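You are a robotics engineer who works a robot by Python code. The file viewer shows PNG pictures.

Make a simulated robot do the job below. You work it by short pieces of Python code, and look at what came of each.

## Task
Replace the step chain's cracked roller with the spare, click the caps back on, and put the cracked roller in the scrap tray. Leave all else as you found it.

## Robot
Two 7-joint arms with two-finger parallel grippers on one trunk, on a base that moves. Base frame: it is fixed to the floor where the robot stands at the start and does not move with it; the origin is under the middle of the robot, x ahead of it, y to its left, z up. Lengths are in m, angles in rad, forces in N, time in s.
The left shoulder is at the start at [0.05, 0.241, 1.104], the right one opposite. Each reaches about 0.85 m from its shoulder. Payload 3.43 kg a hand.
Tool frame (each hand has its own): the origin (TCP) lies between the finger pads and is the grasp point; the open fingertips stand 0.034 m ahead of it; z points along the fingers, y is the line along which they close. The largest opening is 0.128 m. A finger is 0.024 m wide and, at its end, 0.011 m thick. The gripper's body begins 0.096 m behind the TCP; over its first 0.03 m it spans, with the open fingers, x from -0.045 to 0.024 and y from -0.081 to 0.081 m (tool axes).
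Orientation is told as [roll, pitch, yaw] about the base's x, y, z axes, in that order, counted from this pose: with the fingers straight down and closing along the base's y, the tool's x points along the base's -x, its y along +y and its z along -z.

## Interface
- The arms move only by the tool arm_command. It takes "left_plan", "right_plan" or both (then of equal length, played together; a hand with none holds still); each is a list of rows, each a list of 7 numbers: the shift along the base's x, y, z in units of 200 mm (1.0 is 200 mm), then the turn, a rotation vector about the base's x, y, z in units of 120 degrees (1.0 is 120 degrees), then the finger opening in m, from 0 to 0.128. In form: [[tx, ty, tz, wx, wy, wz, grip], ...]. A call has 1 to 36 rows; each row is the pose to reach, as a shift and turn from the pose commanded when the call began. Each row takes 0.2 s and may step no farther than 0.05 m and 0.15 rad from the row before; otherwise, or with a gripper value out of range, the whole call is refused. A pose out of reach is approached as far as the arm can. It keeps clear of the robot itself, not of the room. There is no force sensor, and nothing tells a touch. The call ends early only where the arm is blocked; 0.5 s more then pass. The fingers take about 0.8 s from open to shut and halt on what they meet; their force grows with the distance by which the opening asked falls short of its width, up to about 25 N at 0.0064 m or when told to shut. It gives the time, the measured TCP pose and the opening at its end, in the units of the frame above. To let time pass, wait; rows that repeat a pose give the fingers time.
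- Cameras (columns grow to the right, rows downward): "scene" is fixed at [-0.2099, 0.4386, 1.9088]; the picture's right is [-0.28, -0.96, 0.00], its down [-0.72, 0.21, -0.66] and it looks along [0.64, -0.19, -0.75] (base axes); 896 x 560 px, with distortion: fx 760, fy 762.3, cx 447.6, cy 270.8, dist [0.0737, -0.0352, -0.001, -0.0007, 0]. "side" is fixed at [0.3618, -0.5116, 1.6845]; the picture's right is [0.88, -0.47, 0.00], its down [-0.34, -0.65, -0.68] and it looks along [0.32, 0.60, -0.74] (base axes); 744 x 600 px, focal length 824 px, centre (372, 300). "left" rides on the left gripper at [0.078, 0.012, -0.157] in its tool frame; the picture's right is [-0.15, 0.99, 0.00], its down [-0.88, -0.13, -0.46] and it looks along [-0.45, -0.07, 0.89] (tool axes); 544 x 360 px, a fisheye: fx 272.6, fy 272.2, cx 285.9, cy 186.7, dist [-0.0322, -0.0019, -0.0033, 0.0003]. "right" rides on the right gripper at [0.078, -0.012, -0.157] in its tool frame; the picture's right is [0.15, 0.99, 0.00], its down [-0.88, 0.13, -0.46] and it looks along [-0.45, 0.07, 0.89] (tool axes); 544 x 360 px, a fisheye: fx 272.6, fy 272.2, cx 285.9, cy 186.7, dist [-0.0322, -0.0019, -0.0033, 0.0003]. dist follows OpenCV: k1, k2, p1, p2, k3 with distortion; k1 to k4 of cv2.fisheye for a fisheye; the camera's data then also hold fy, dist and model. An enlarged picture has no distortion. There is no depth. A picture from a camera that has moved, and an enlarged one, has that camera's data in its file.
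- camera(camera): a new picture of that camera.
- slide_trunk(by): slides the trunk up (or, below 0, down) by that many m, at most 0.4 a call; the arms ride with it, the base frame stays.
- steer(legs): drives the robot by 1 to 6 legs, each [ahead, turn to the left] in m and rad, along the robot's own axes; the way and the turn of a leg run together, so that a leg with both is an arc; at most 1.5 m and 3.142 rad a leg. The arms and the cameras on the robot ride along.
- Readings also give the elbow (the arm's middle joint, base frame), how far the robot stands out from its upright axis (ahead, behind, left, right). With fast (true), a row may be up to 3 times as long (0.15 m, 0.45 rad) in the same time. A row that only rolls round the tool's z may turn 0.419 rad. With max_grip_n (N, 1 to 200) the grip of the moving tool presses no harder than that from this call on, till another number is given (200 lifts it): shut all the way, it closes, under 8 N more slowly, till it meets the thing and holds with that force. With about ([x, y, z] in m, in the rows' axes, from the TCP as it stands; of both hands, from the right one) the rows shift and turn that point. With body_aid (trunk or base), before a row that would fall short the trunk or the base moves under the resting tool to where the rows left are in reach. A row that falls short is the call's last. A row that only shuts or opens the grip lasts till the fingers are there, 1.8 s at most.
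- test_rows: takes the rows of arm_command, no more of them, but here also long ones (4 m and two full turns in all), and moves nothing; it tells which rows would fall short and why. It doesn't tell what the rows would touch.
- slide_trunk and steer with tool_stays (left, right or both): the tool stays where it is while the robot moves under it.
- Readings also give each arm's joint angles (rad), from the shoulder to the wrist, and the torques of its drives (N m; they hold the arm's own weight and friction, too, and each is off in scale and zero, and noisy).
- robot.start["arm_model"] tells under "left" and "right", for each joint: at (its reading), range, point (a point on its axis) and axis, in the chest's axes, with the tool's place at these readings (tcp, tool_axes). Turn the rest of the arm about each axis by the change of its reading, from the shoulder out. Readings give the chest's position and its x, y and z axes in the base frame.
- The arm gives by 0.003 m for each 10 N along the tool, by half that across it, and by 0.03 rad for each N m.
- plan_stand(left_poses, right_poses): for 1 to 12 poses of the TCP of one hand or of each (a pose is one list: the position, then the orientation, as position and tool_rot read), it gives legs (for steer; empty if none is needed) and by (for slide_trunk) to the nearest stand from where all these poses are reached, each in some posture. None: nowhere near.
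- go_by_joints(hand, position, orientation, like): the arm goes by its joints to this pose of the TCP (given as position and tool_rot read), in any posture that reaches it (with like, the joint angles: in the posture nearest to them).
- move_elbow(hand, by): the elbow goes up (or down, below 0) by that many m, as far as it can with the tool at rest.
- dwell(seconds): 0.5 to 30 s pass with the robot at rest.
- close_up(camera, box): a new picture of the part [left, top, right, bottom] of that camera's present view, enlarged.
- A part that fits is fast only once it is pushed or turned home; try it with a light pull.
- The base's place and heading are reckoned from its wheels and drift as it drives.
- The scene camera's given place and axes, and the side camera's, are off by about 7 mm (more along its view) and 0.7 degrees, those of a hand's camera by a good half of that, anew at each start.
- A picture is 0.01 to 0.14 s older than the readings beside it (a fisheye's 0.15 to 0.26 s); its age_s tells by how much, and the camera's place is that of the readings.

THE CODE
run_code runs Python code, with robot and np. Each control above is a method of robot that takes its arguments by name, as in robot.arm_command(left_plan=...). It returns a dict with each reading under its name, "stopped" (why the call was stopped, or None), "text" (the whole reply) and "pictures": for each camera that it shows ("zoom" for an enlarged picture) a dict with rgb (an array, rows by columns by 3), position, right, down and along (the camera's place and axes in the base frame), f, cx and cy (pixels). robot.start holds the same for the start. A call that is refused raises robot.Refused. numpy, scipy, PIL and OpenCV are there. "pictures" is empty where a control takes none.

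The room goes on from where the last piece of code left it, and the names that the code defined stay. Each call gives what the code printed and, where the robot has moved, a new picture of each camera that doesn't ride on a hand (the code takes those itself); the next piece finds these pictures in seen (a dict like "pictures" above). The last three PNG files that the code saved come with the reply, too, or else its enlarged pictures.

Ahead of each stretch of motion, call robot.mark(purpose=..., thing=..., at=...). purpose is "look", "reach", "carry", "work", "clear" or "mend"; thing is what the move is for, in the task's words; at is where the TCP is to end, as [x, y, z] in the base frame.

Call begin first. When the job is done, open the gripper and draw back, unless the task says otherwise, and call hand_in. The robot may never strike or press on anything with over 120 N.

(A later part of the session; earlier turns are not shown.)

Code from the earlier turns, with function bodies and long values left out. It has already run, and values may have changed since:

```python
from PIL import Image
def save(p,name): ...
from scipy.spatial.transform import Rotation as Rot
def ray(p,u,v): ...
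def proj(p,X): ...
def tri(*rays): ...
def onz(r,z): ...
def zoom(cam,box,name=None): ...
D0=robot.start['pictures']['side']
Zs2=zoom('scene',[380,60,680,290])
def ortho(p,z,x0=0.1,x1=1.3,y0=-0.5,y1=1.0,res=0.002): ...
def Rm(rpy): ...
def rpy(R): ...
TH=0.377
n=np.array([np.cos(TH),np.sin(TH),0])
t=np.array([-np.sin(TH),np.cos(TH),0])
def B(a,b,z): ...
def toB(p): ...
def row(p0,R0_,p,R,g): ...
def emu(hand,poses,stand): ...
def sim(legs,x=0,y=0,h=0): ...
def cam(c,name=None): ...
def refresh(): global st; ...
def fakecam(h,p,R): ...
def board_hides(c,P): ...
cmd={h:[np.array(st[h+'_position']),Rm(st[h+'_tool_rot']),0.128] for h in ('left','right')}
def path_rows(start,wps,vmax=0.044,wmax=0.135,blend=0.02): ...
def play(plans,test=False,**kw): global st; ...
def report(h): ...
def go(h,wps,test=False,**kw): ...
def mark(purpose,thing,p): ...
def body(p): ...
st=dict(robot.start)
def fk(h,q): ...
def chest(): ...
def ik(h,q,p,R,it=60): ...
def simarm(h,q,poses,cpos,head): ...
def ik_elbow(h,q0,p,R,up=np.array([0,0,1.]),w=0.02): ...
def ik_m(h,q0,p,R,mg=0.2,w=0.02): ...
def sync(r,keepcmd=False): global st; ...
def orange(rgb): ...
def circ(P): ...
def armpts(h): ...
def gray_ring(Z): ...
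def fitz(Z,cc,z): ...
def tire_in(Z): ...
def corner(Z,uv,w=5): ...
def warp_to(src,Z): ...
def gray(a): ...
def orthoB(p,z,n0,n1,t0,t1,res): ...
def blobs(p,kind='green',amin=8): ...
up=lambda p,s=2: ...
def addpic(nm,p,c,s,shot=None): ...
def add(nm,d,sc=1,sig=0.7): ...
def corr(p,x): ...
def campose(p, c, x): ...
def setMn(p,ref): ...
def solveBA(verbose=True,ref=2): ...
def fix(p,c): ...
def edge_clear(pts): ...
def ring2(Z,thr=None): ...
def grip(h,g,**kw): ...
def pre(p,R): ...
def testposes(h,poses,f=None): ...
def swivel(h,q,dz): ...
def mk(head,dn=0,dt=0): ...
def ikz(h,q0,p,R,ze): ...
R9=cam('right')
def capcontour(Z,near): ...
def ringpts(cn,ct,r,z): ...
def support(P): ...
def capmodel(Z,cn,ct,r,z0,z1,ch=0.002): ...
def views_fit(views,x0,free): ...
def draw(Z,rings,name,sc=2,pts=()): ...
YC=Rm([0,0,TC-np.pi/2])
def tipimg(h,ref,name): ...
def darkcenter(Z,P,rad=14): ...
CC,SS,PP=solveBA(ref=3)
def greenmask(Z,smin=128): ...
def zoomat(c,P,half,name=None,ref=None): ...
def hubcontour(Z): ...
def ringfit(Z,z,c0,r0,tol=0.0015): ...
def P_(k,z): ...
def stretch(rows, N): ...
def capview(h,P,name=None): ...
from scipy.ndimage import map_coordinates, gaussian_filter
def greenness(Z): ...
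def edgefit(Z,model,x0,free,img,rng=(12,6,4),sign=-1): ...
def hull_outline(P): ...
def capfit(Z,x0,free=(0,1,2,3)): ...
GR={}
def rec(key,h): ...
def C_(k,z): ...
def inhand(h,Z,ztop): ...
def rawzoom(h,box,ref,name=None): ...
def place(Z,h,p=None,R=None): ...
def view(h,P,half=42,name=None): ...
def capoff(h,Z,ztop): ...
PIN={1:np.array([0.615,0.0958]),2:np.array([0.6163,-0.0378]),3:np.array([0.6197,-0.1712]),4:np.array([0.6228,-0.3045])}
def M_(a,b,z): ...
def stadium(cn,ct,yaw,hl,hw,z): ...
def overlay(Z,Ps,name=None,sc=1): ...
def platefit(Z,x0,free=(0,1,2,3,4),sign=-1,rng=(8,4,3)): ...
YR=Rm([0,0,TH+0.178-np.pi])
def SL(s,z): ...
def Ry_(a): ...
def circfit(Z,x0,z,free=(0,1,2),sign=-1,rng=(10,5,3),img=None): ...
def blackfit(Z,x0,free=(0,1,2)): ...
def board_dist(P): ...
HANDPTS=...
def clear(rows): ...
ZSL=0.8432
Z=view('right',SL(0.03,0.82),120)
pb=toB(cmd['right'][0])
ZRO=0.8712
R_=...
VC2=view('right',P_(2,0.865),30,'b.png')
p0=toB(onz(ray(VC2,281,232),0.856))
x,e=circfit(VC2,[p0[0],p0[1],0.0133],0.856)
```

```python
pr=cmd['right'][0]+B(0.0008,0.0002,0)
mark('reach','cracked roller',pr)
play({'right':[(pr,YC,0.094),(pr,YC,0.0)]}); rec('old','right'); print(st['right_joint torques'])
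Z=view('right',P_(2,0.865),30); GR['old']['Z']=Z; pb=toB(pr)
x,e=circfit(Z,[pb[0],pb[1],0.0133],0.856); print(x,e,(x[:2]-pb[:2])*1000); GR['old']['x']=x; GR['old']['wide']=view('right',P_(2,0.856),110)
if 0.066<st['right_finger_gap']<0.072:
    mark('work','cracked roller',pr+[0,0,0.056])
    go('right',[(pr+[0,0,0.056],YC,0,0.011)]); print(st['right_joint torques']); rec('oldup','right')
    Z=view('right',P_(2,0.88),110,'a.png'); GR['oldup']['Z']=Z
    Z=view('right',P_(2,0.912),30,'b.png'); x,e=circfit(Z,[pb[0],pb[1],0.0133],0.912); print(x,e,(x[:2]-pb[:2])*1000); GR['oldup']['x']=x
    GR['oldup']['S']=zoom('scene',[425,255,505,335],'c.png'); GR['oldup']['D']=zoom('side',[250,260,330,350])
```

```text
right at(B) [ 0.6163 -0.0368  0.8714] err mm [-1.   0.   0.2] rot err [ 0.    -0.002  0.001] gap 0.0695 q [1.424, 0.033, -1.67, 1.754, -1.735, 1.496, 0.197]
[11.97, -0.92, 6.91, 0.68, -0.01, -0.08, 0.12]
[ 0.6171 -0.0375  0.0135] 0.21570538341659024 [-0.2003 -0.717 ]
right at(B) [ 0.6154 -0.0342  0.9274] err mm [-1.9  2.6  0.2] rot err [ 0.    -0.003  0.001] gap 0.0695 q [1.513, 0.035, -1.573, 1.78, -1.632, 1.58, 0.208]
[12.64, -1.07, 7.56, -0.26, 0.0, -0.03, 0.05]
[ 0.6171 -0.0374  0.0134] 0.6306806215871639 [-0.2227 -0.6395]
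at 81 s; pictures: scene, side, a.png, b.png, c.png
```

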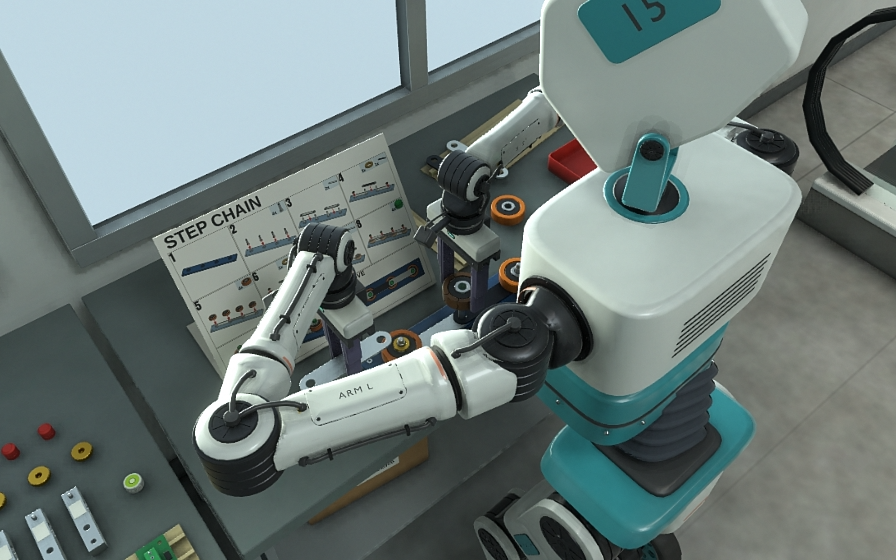

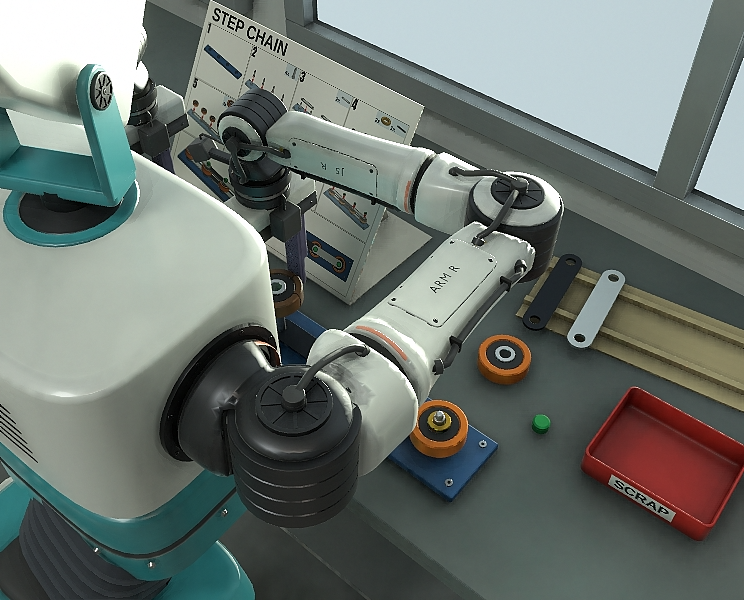

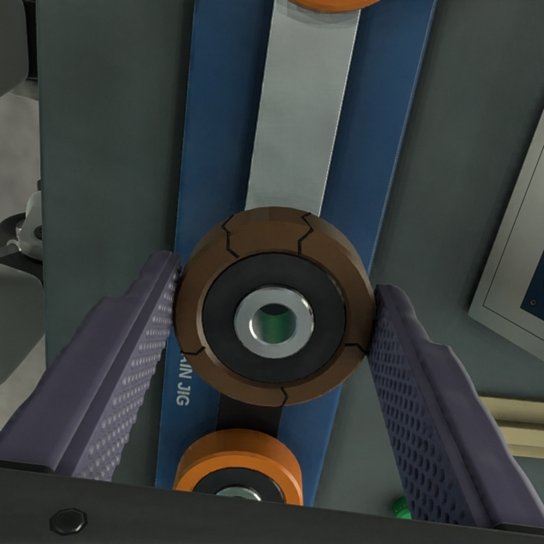

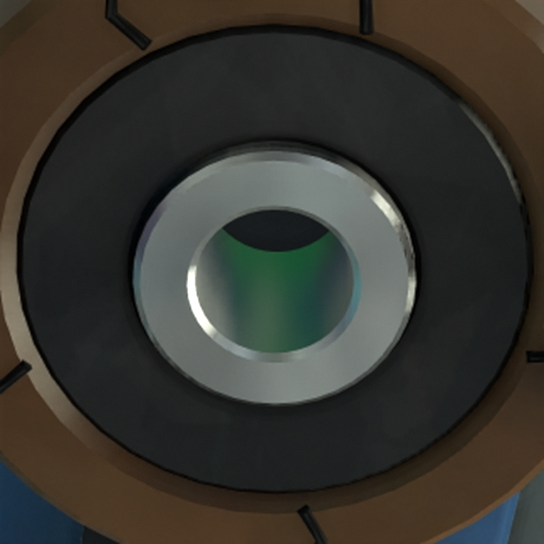

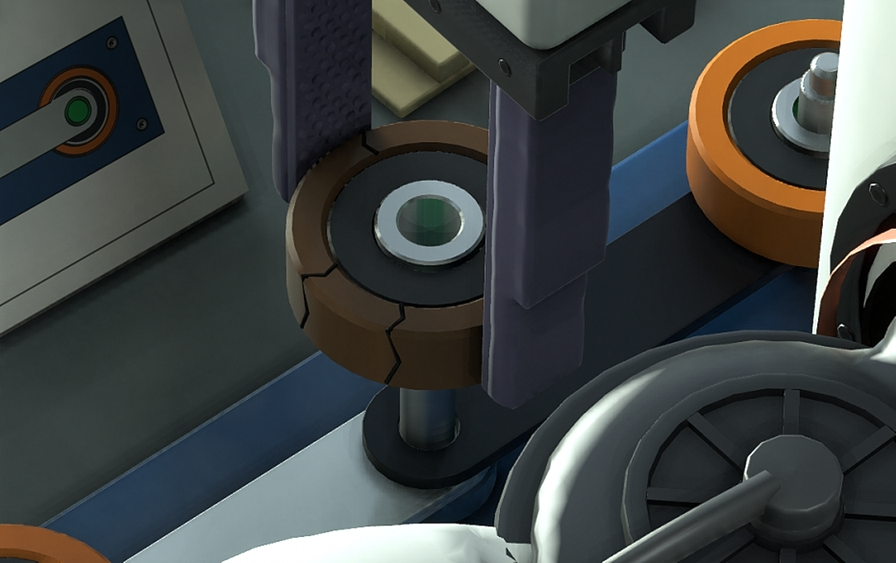

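```python
def toodo3(P): d=SS[3]; c0=np.array([0.316,-0.006,0]); return Rot.from_euler('z',d[2]).as_matrix()@(P-c0)+c0+[d[0],d[1],0]
Zt=zoom('side',[560,370,744,560],'a.png'); Ztc=fix(Zt,'side'); Zs2c=fix(Zs2,'scene'); D0c=fix(D0,'side')
for k,(a,b) in {'trayNL':((584,457),(598,305)),'trayFL':((635,389),(497,233)),'trayNR':((703,528),(719,225))}.items():
    X,e=tri(ray(D0c,*a),ray(Zs2c,*b)); print(k,toB(toodo3(X)),e)
print('FR',toB(toodo3(onz(ray(Zs2c,615,162),0.842))))
print('spare',toB(toodo3(onz(ray(D0c,505.5,353.5),0.8235))), toB(onz(ray(fix(R9,'right'),405.3,144.8),0.8235)))
```

```text
trayNL [ 0.7146 -0.457   0.8317] [0.0036, 0.0036]
trayFL [ 0.8391 -0.4543  0.8331] [0.0001, 0.0001]
trayNR [ 0.7181 -0.6065  0.8381] [0.0036, 0.0036]
FR [ 0.8379 -0.5963  0.842 ]
spare [ 0.7856 -0.2927  0.8235] [ 0.7843 -0.2913  0.8235]
at 81 s; pictures: a.png
```

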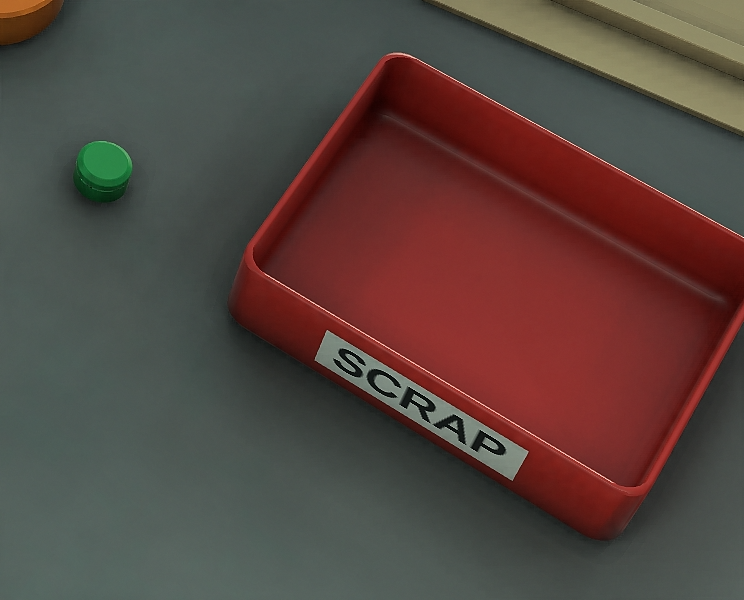

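```python
YT=Ry_(0.018-np.pi/2-0.7); TR_=lambda z:B(0.778,-0.528,z)
R_=path_rows(cmd['right'],[(B(0.66,-0.14,0.938),Ry_(0.018-np.pi/2-0.12),0),(B(0.77,-0.50,0.915),YT,0),(TR_(0.89),YT,0,0.03),(TR_(0.858),YT,0,0.02),(TR_(0.843),YT,0,0.01)])
print(len(R_),clear(R_),play({'right':R_},test=True))
mark('carry','cracked roller',TR_(0.843)); play({'right':R_}); print(st['right_joint torques'])
Z=view('right',TR_(0.82),130,'a.png')
```

```text
17 0.075 every row is in reach
right at(B) [ 0.7767 -0.5281  0.8441] err mm [-1.3 -0.1  1.1] rot err [ 0.002 -0.    -0.   ] gap 0.0695 q [1.335, 1.178, -1.583, 1.536, -1.651, 1.337, -0.468]
[12.01, 2.59, 7.49, 0.36, -0.04, -0.05, 0.1]
at 85 s; pictures: scene, side, a.png
```

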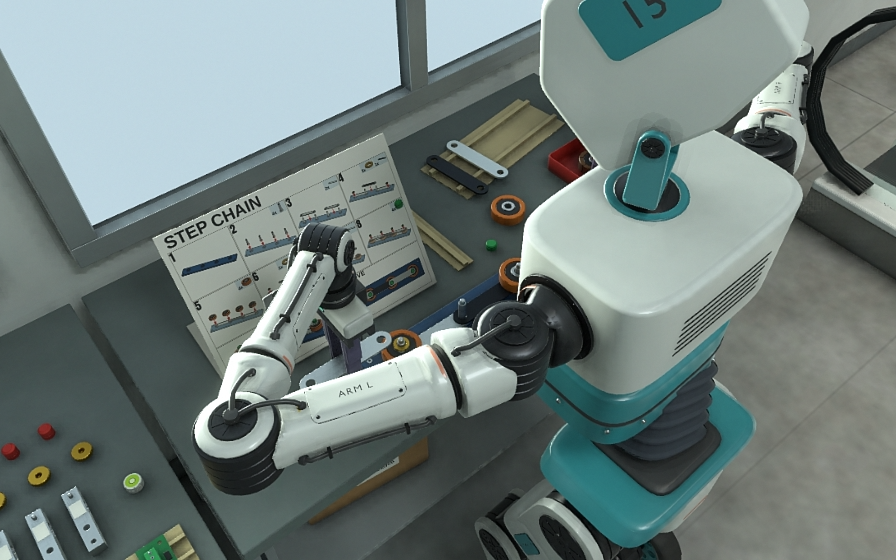

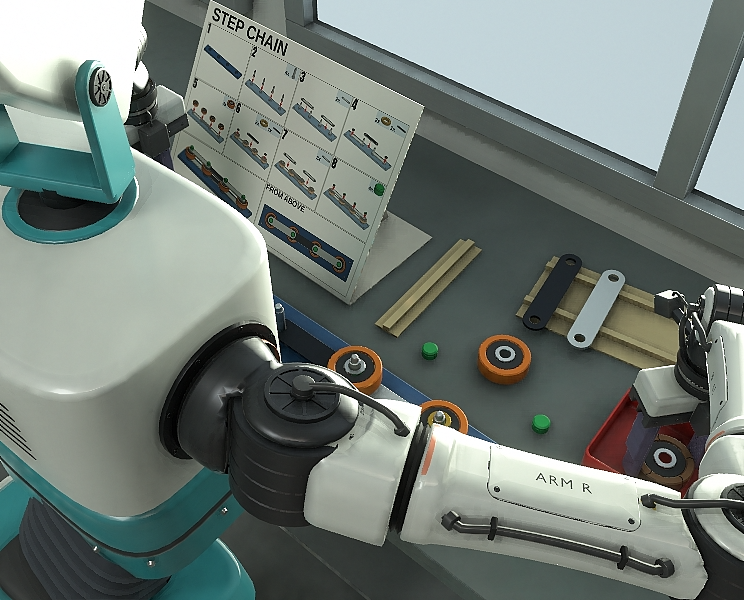

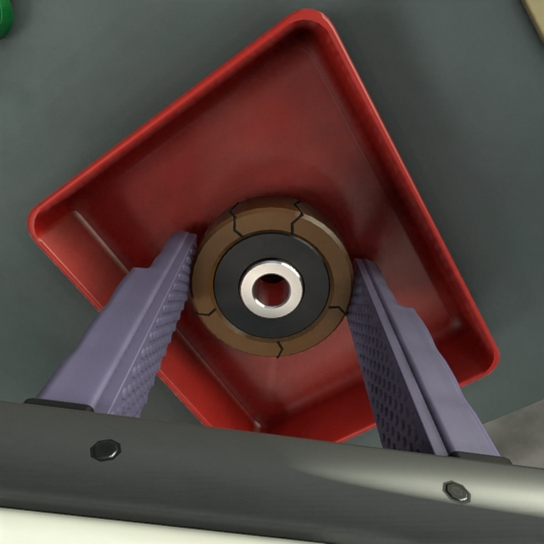

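```python
mark('clear','cracked roller',TR_(0.89))
grip('right',0.086)
SP_=lambda z:B(0.785,-0.292,z)
R_=path_rows(cmd['right'],[(TR_(0.885),YT,0.086,0.03),(TR_(0.90)+0.04*t,YT,0.092),(SP_(0.895)-0.025*t,YT,0.094),(SP_(0.873),YT,0.094,0.028),(SP_(0.839),YT,0.094,0.017)])
print(len(R_),clear(R_),play({'right':R_},test=True))
mark('reach','spare roller',SP_(0.839)); play({'right':R_})
Z=view('right',SP_(0.82),90,'a.png'); Z=view('right',SP_(0.8238),30,'b.png'); pb=toB(cmd['right'][0])
x,e=circfit(Z,[pb[0],pb[1],0.0133],0.8238,rng=(25,10,5,3)); print(x,e,(x[:2]-pb[:2])*1000)
overlay(Z,[ringpts(*x,0.8238)],'b.png');
```

```text
right at(B) [ 0.7769 -0.528   0.8442] err mm [-1.1  0.   1.2] rot err [ 0.002 -0.    -0.   ] gap 0.0864 q [1.335, 1.176, -1.583, 1.534, -1.651, 1.337, -0.469]
11 0.121 every row is in reach
right at(B) [ 0.7857 -0.2911  0.8389] err mm [ 0.7  0.9 -0.1] rot err [ 0.003  0.001 -0.001] gap 0.0934 q [1.367, 0.7, -1.625, 1.627, -1.735, 1.393, 0.112]
[ 0.7857 -0.2909  0.0128] 0.19377618756165527 [0.7009 1.1497]
at 88 s; pictures: scene, side, a.png, b.png
```

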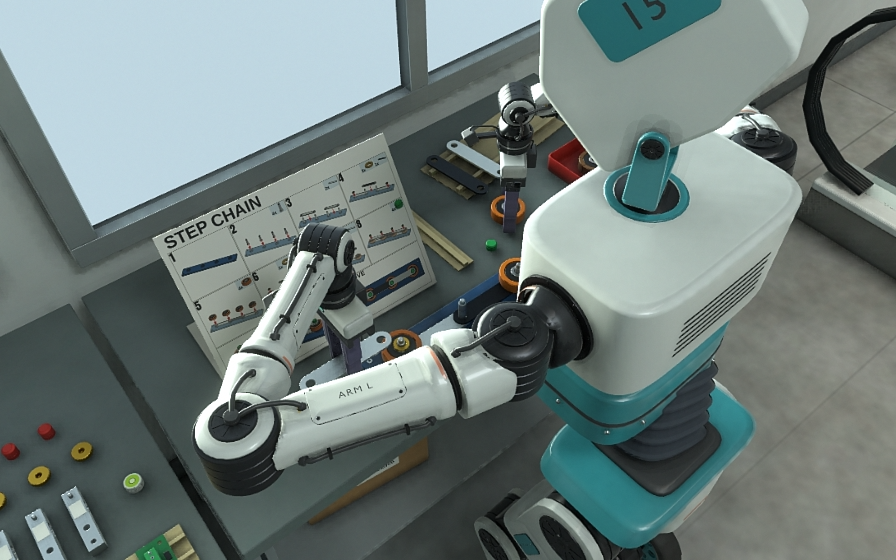

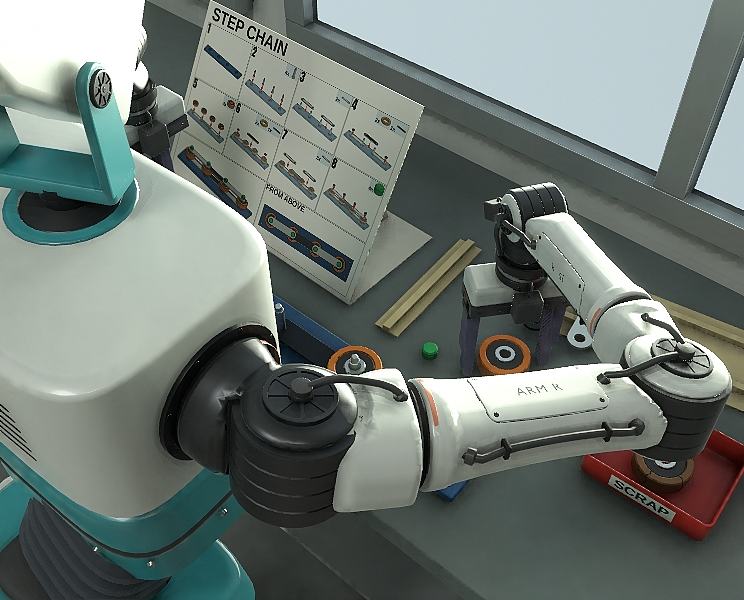

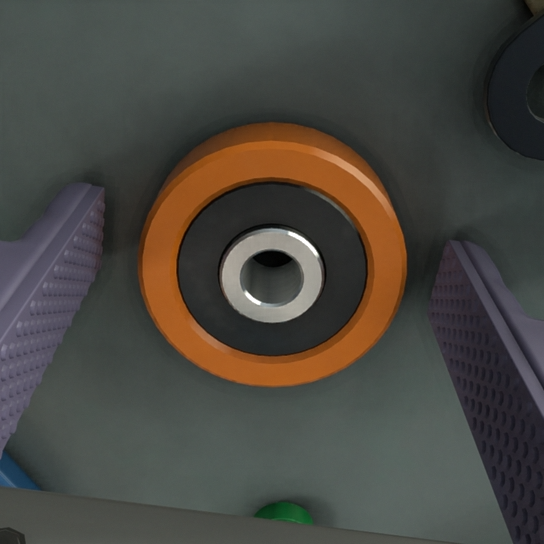

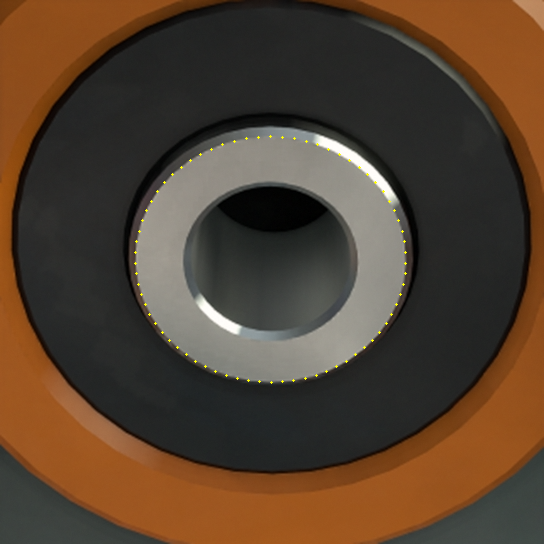

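```python
pr=cmd['right'][0]+B(0.0009,0.0013,0)
mark('reach','spare roller',pr)
play({'right':[(pr,YT,0.094),(pr,YT,0.0)]}); rec('new','right')
def hubfit(Z,p,z,r0=0.0243):
    a=np.asarray(Z['rgb']).astype(float); img=gaussian_filter((a[...,0]-a[...,2])/(a.sum(2)+20),1.0); pb=toB(p)
    return circfit(Z,[pb[0],pb[1],r0],z,sign=1,rng=(12,5,3),img=img)
def intool(x,p,R,z): return R.T@(B(x[0],x[1],z)-p)
Z=view('right',SP_(0.82),110,'a.png'); x,e=hubfit(Z,pr,pr[2]-0.019); print('new',x,e,intool(x,pr,YT,pr[2]-0.019)*1000)
for key,kz in (('oldup','Z'),('old','wide')):
    p=GR[key]['cmd']; x,e=hubfit(GR[key][kz],p,p[2]-0.019); print(key,x,e,intool(x,p,YC,p[2]-0.019)*1000)
```

```text
right at(B) [ 0.7866 -0.2909  0.8392] err mm [ 0.7 -0.2  0.2] rot err [ 0.003  0.001 -0.001] gap 0.0685 q [1.367, 0.696, -1.623, 1.623, -1.735, 1.395, 0.112]
new [ 0.7854 -0.2912  0.0246] 0.26371006330575275 [-0.7062 -0.11   19.    ]
oldup [ 0.6174 -0.0382  0.0247] 0.22172656487771847 [-1.3891  0.0847 19.    ]
old [ 0.6174 -0.0382  0.0247] 0.22297984095396378 [-1.4015  0.1152 19.    ]
at 90 s; pictures: scene, side, a.png
```

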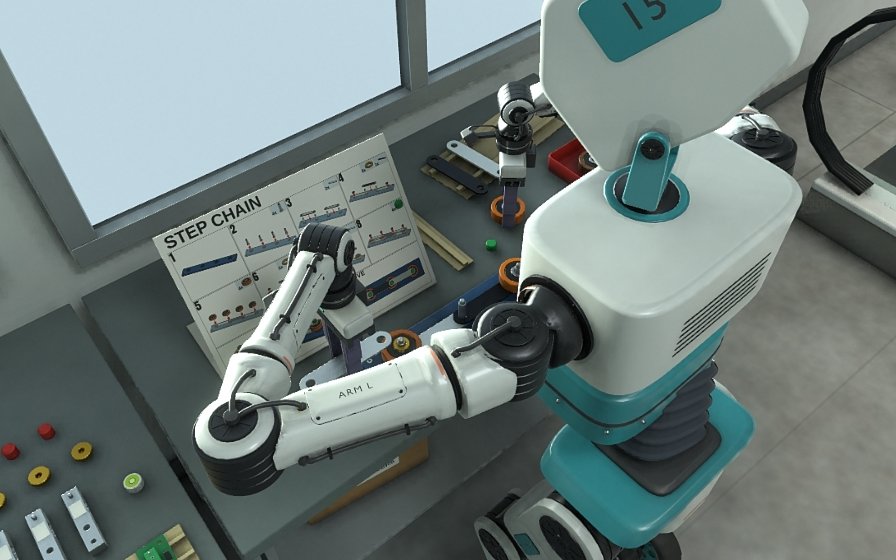

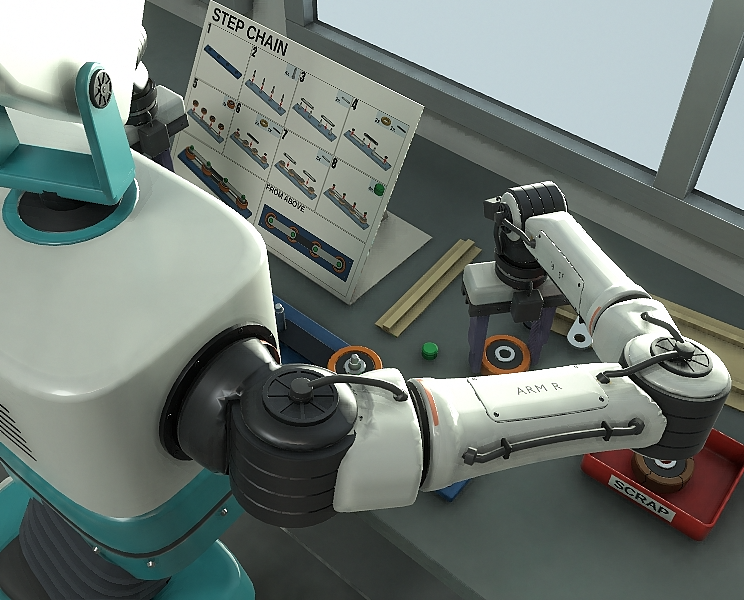

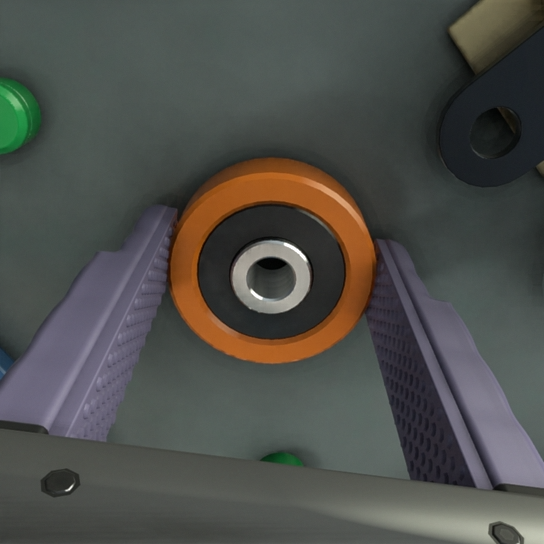

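```python
tgt=GR['old']['cmd']+B(0,-0.0004,0); H_=lambda z:np.r_[tgt[:2],z]
R_=path_rows(cmd['right'],[(pr+[0,0,0.03],YT,0,0.025),(B(0.74,-0.22,0.925),Ry_(0.018-np.pi/2-0.4),0),(H_(0.938)+B(0.012,-0.025,0),YC,0),(H_(0.93),YC,0,0.02),(H_(0.921),YC,0,0.008)])
print(len(R_),clear(R_),play({'right':R_},test=True))
mark('carry','spare roller',H_(0.921)); play({'right':R_})
Z=view('right',P_(2,0.88),110,'a.png'); x,e=hubfit(Z,cmd['right'][0],0.921-0.019); print(intool(x,cmd['right'][0],YC,0.902)*1000)
zoom('scene',[425,255,505,335],'b.png')
def ov(Z1,Z2,z,box,res=0.0004):
    a=gray(orthoB(Z1,z,*box,res)); b=gray(orthoB(Z2,z,*box,res)); return a,b
a,b=ov(GR['old']['wide'],Z,0.812,(0.55,0.69,-0.14,0.06)); Image.fromarray(np.clip(np.dstack([a,b,b])*1.5,0,255).astype('uint8')).resize((1000,700)).save('c.png')
```

```text
12 0.056 every row is in reach
right at(B) [ 0.6166 -0.0377  0.9211] err mm [-0.7 -0.5  0.1] rot err [-0.001  0.003 -0.002] gap 0.0685 q [1.491, 0.038, -1.574, 1.777, -1.646, 1.58, 0.206]
[-0.8125 -0.0405 19.    ]
at 92 s; pictures: scene, side, a.png, b.png, c.png
```

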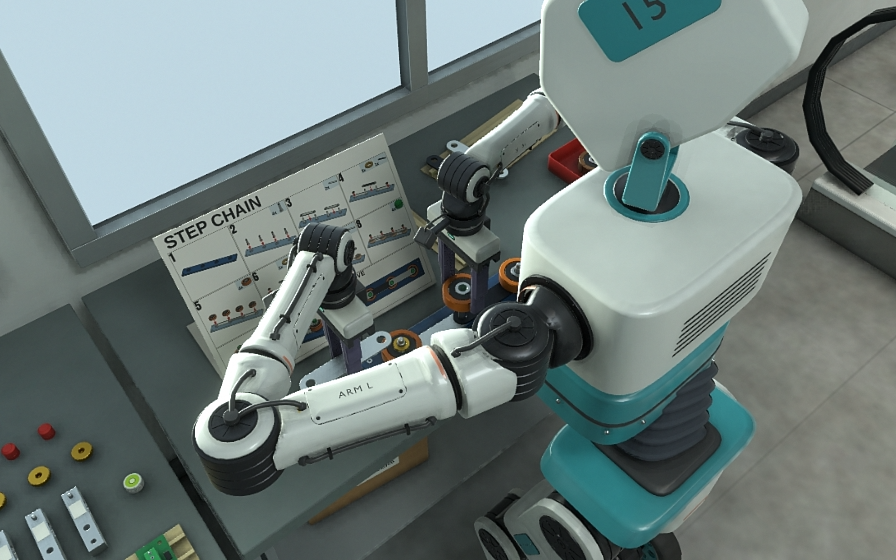

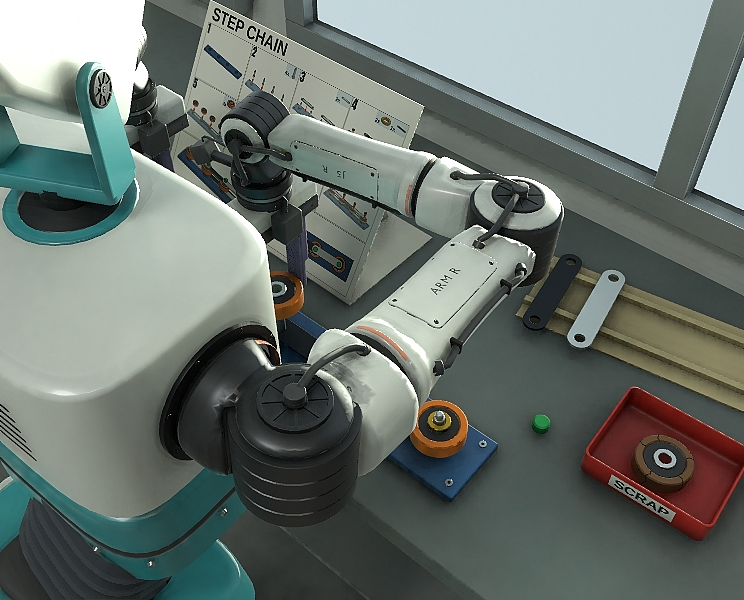

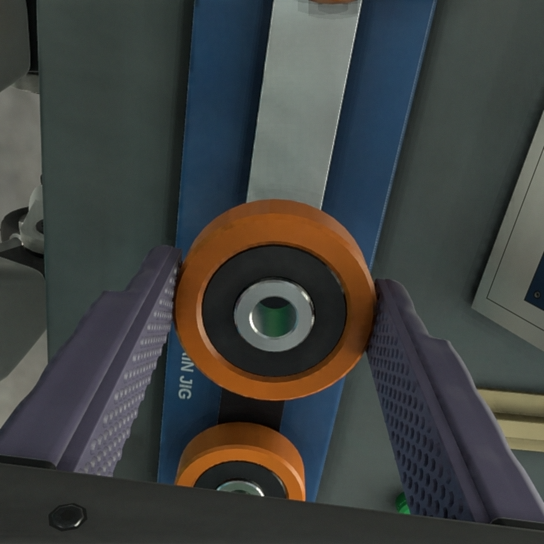

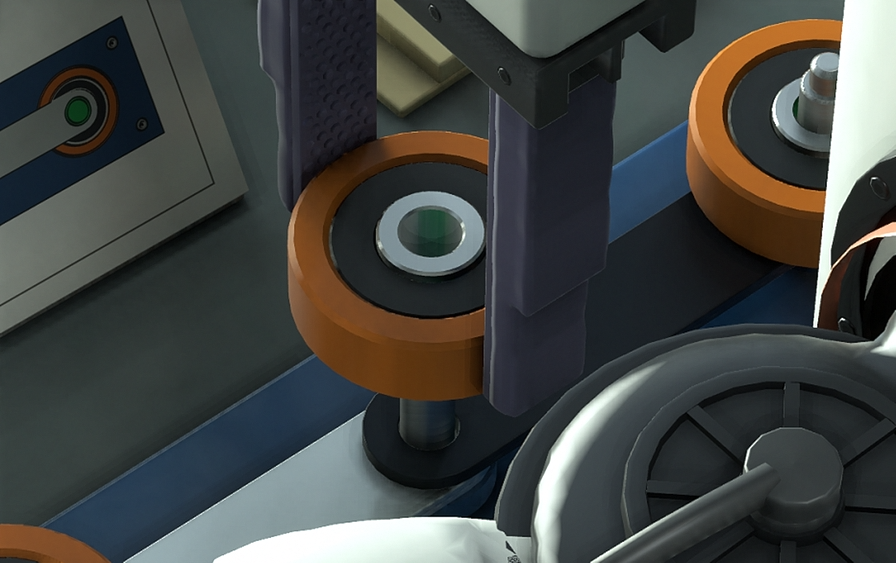

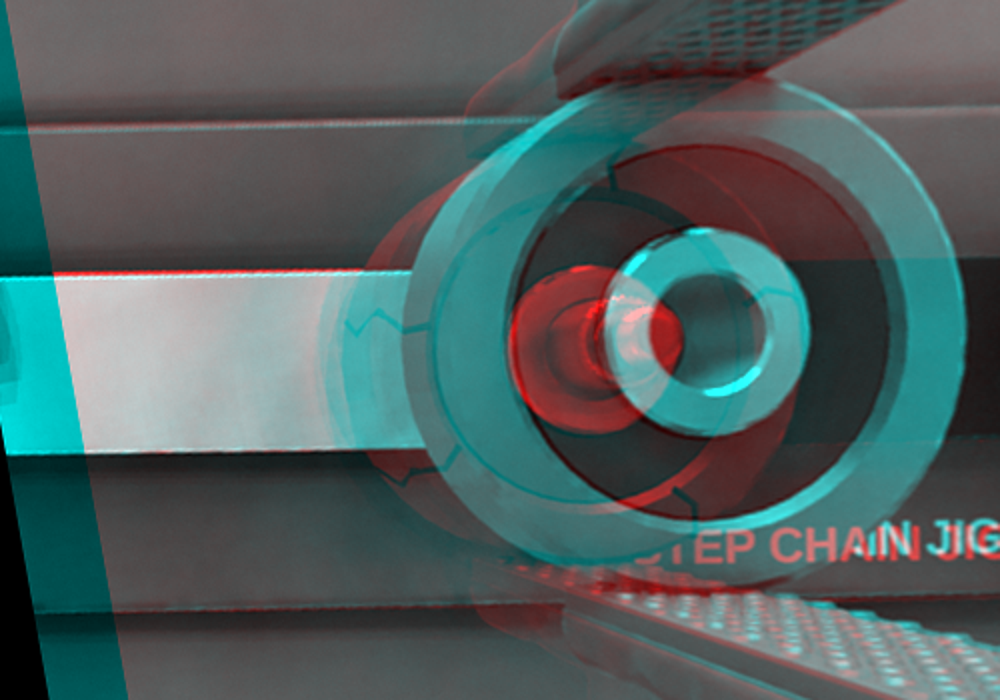

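```python
tgt=tgt+B(0,0.0004,0); H_=lambda z:np.r_[tgt[:2],z]
mark('carry','spare roller',H_(0.8712))
go('right',[(H_(0.895),YC,0,0.007)]); print(st['right_joint torques'])
if abs(st['right_position'][2]-0.895)<0.0028:
    go('right',[(H_(0.8708),YC,0,0.009)]); print(st['right_joint torques'])
Z=view('right',P_(2,0.856),110,'a.png'); x,e=hubfit(Z,cmd['right'][0],cmd['right'][0][2]-0.019); print(x,intool(x,cmd['right'][0],YC,cmd['right'][0][2]-0.019)*1000)
view('right',P_(2,0.865),30,'b.png'); zoom('scene',[425,255,505,335],'c.png');
```

```text
right at(B) [ 0.6166 -0.0358  0.8952] err mm [-0.7  1.   0.2] rot err [-0.001  0.003 -0.002] gap 0.0685 q [1.45, 0.035, -1.621, 1.763, -1.696, 1.539, 0.199]
[12.23, -0.5, 7.43, 0.53, -0.15, -0.3, 0.12]
right at(B) [ 0.6165 -0.0359  0.8717] err mm [-0.8  0.9  0.9] rot err [ 0.001  0.003 -0.002] gap 0.0685 q [1.414, 0.035, -1.662, 1.751, -1.74, 1.503, 0.197]
[11.83, -1.52, 6.97, 0.68, -0.09, -0.17, 0.06]
[ 0.6173 -0.0377  0.0246] [-0.8749  0.0027 19.    ]
at 95 s; pictures: scene, side, a.png, b.png, c.png
```

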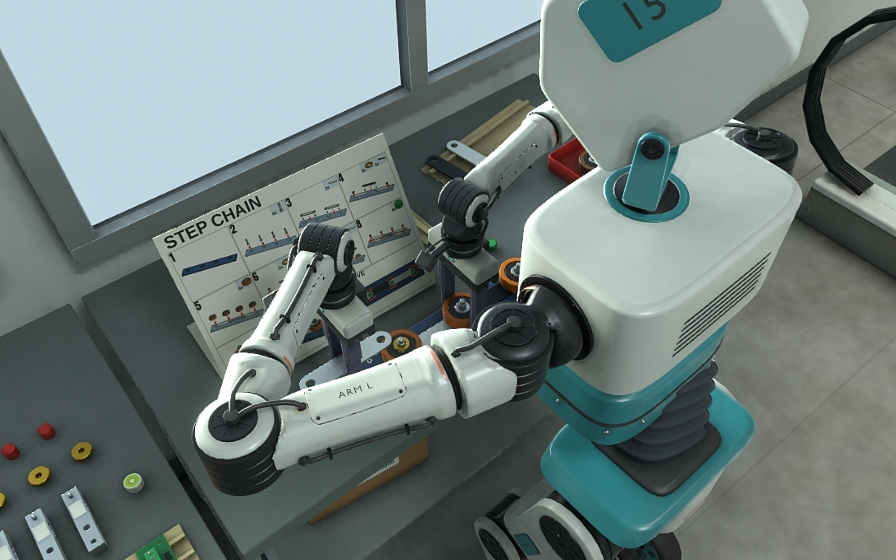

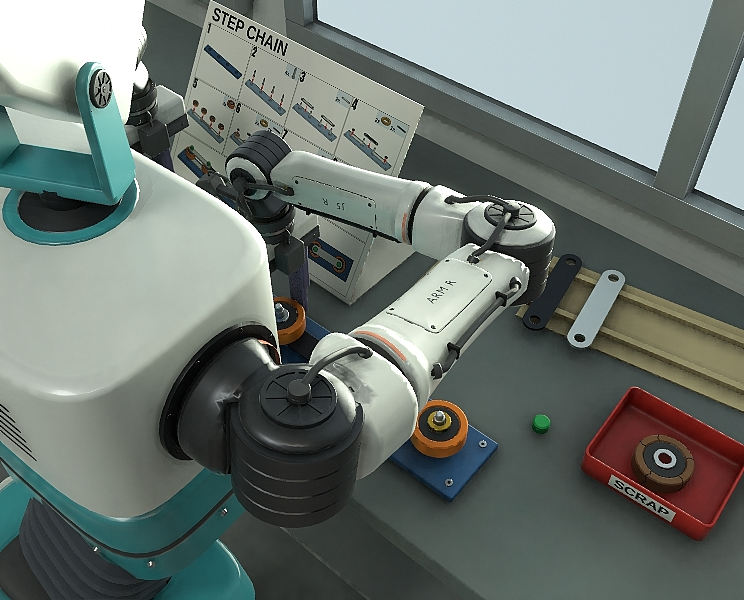

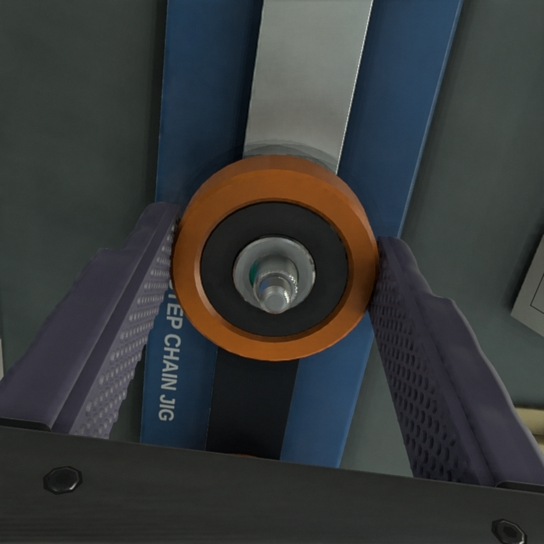

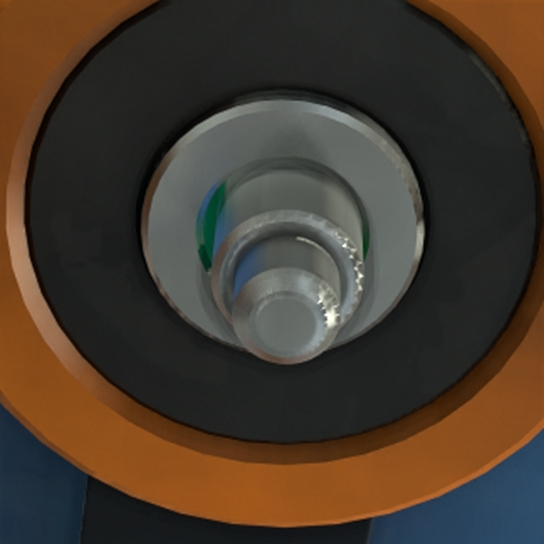

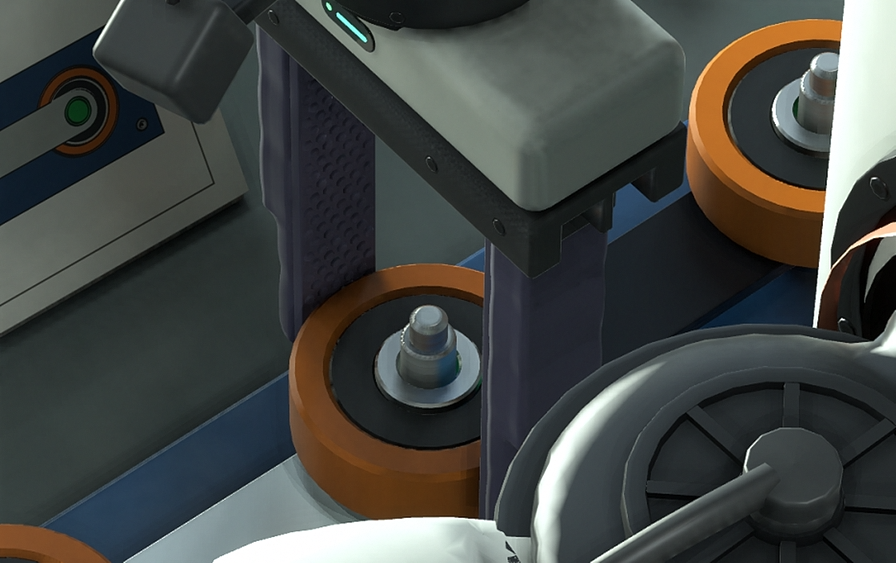

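```python
mark('clear','spare roller',H_(0.92))
grip('right',0.09)
VN=view('right',P_(2,0.865),30,'b.png')
x=GR['slot23']['x']; SB=lambda z:B(x[0]+0.0003,x[1],z)
R_=path_rows(cmd['right'],[(H_(0.905),YC,0.09,0.025),(H_(0.93)+B(0.01,-0.03,0),YC,0.085),(B(0.68,-0.17,0.935),Ry_(0.02-np.pi/2-0.35),0.06),(SB(0.895)-0.02*n,YR,0.052),(SB(0.87),YR,0.052,0.025),(SB(0.8432),YR,0.052,0.014)])
print(len(R_),clear(R_),play({'right':R_},test=True))
mark('reach','inner link plate',SB(0.8432)); play({'right':R_})
Z=view('right',SB(0.82),120,'a.png'); pb=toB(cmd['right'][0]); xx,e=blackfit(Z,[pb[0],pb[1],0.178-np.pi/2,0.0664,0.0168,0.817],(0,1,2,3)); print(xx,e,(xx[:2]-pb[:2])*1000,xx[2]-(0.178-np.pi/2))
```

```text
right at(B) [ 0.6165 -0.0358  0.8715] err mm [-0.8  1.   0.7] rot err [ 0.001  0.003 -0.002] gap 0.0893 q [1.414, 0.035, -1.662, 1.751, -1.74, 1.503, 0.195]
17 0.054 every row is in reach
right at(B) [ 0.9354 -0.2753  0.8447] err mm [ 1.7 -0.8  1.5] rot err [-0.001  0.001 -0.001] gap 0.0527 q [1.393, 0.209, -1.56, 0.606, -1.649, 1.41, 0.279]
[ 0.9326 -0.2726 -1.3905  0.0665  0.0168  0.817 ] 0.19688666525641174 [-1.052   1.9449] 0.0022680010298541387
at 99 s; pictures: scene, side, b.png, a.png
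```

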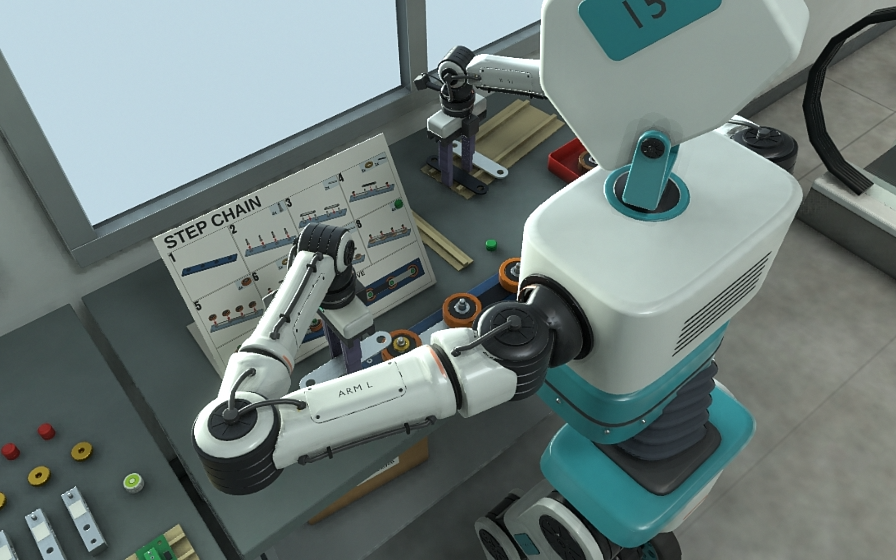

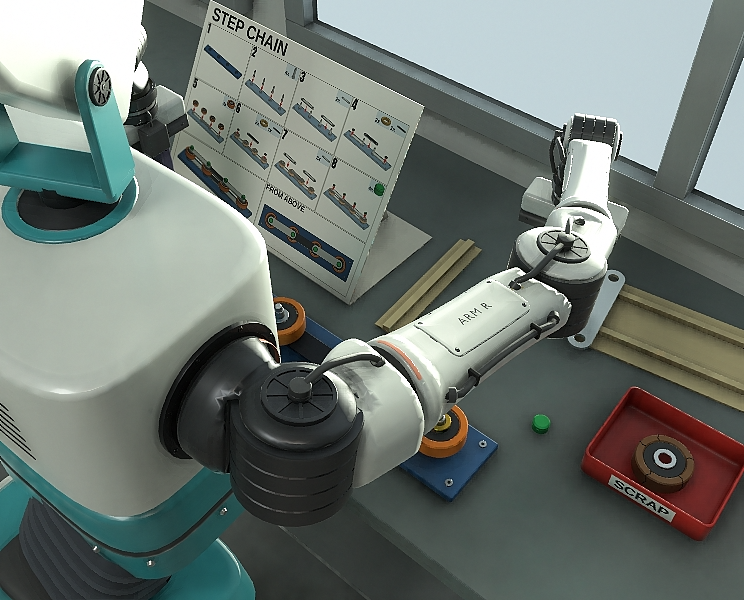

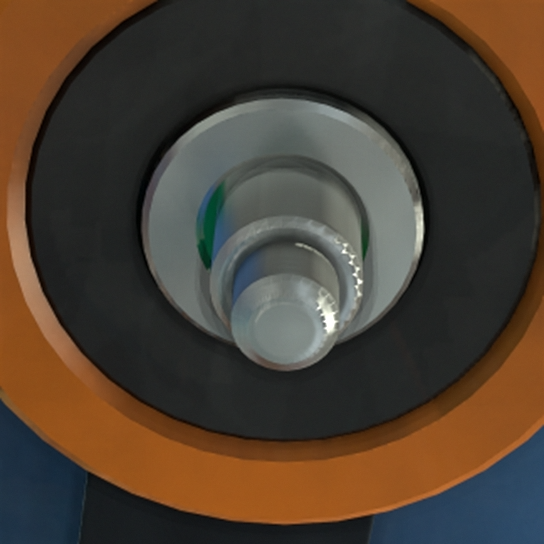

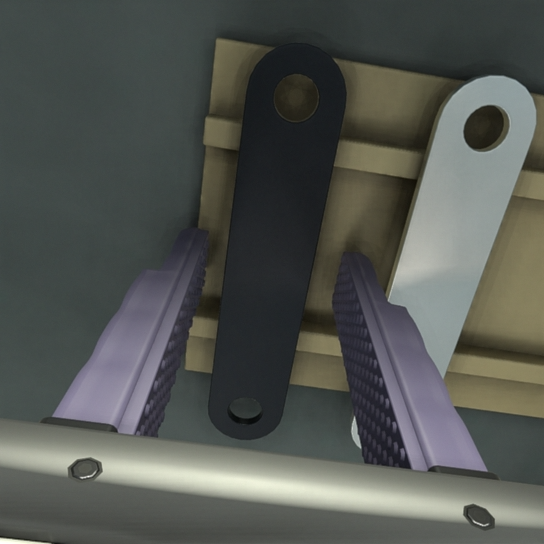

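```python
pr=cmd['right'][0]+B(-0.0008,0.0017,0)
mark('reach','inner link plate',pr)
play({'right':[(pr,YR,0.052),(pr,YR,0.0)]})
def plate_in_tool(h,fit,hw,name=None):
    p,R=cmd[h][0],cmd[h][1]; pb=toB(p); yaw=rpy(R)[2]-TH+np.pi/2
    Z=view(h,p+R@np.array([0.012,0,0.026]),105,name)
    x,e=fit(Z,[pb[0],pb[1],yaw,0.0665,hw,pb[2]-0.026],(0,1,2,5)); return R.T@(B(x[0],x[1],x[5])-p),x[2]-yaw,e,Z
# reference: the same fit on the plate as it was held when it came off
def ref_in_tool(key,fit,hw):
    p,R=GR[key]['cmdup'],GR[key]['R']; pb=toB(p); yaw=rpy(R)[2]-TH+np.pi/2
    x,e=fit(GR[key]['Zup'],[pb[0],pb[1],yaw,0.0665,hw,pb[2]-0.026],(0,1,2,5)); return R.T@(B(x[0],x[1],x[5])-p),x[2]-yaw,e
r0=ref_in_tool('p23',blackfit,0.0168); r1=plate_in_tool('right',blackfit,0.0168); print(r0,r1[:3])
if 0.03<st['right_finger_gap']<0.036:
    tgt=GR['p23']['cmd']+GR['p23']['R']@(r0[0]-r1[0]); YB2=Rm([0,0,rpy(GR['p23']['R'])[2]+r0[1]-r1[1]]); print(toB(tgt))
    H_=lambda dz:tgt+[0,0,dz]
    R_=path_rows(cmd['right'],[(pr+[0,0,0.025],YR,0,0.015),(pr+B(-0.035,0,0.065),Ry_(0.178-np.pi+0.1),0),(B(0.68,-0.19,0.935),Ry_(0.02-np.pi/2-0.3),0),(H_(0.043)+B(0.004,-0.012,0),YB2,0),(H_(0.026),YB2,0,0.01)])
    print(len(R_),clear(R_),play({'right':R_},test=True))
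    mark('carry','inner link plate',H_(0.026)); play({'right':R_})
    r2=plate_in_tool('right',blackfit,0.0168,'a.png'); print(r2[:3])
    VP=view('right',P_(2,0.88),25,'b.png'); zoom('scene',[435,240,535,325],'c.png')
```

```text
right at(B) [ 0.9344 -0.2718  0.8443] err mm [1.5 1.  1.1] rot err [-0.001 -0.001 -0.001] gap 0.0337 q [1.393, 0.213, -1.562, 0.623, -1.651, 1.41, 0.293]
(array([-0.0005, -0.0004,  0.0274]), np.float64(0.00556376857362988), 0.23188299363136752) (array([ 0.0004, -0.0003,  0.0257]), np.float64(0.0024979335265558067), 0.21030613409967058)
[ 0.6177 -0.1047  0.8858]
16 0.069 every row is in reach
right at(B) [ 0.6158 -0.1043  0.911 ] err mm [-1.9  0.4 -0.8] rot err [ 0.007  0.    -0.003] gap 0.0337 q [1.463, 0.262, -1.59, 1.993, -1.686, 1.564, 0.194]
(array([ 0.    , -0.0003,  0.0265]), np.float64(0.004230745915452645), 0.19283953991695157)
at 104 s; pictures: scene, side, a.png, b.png, c.png
```

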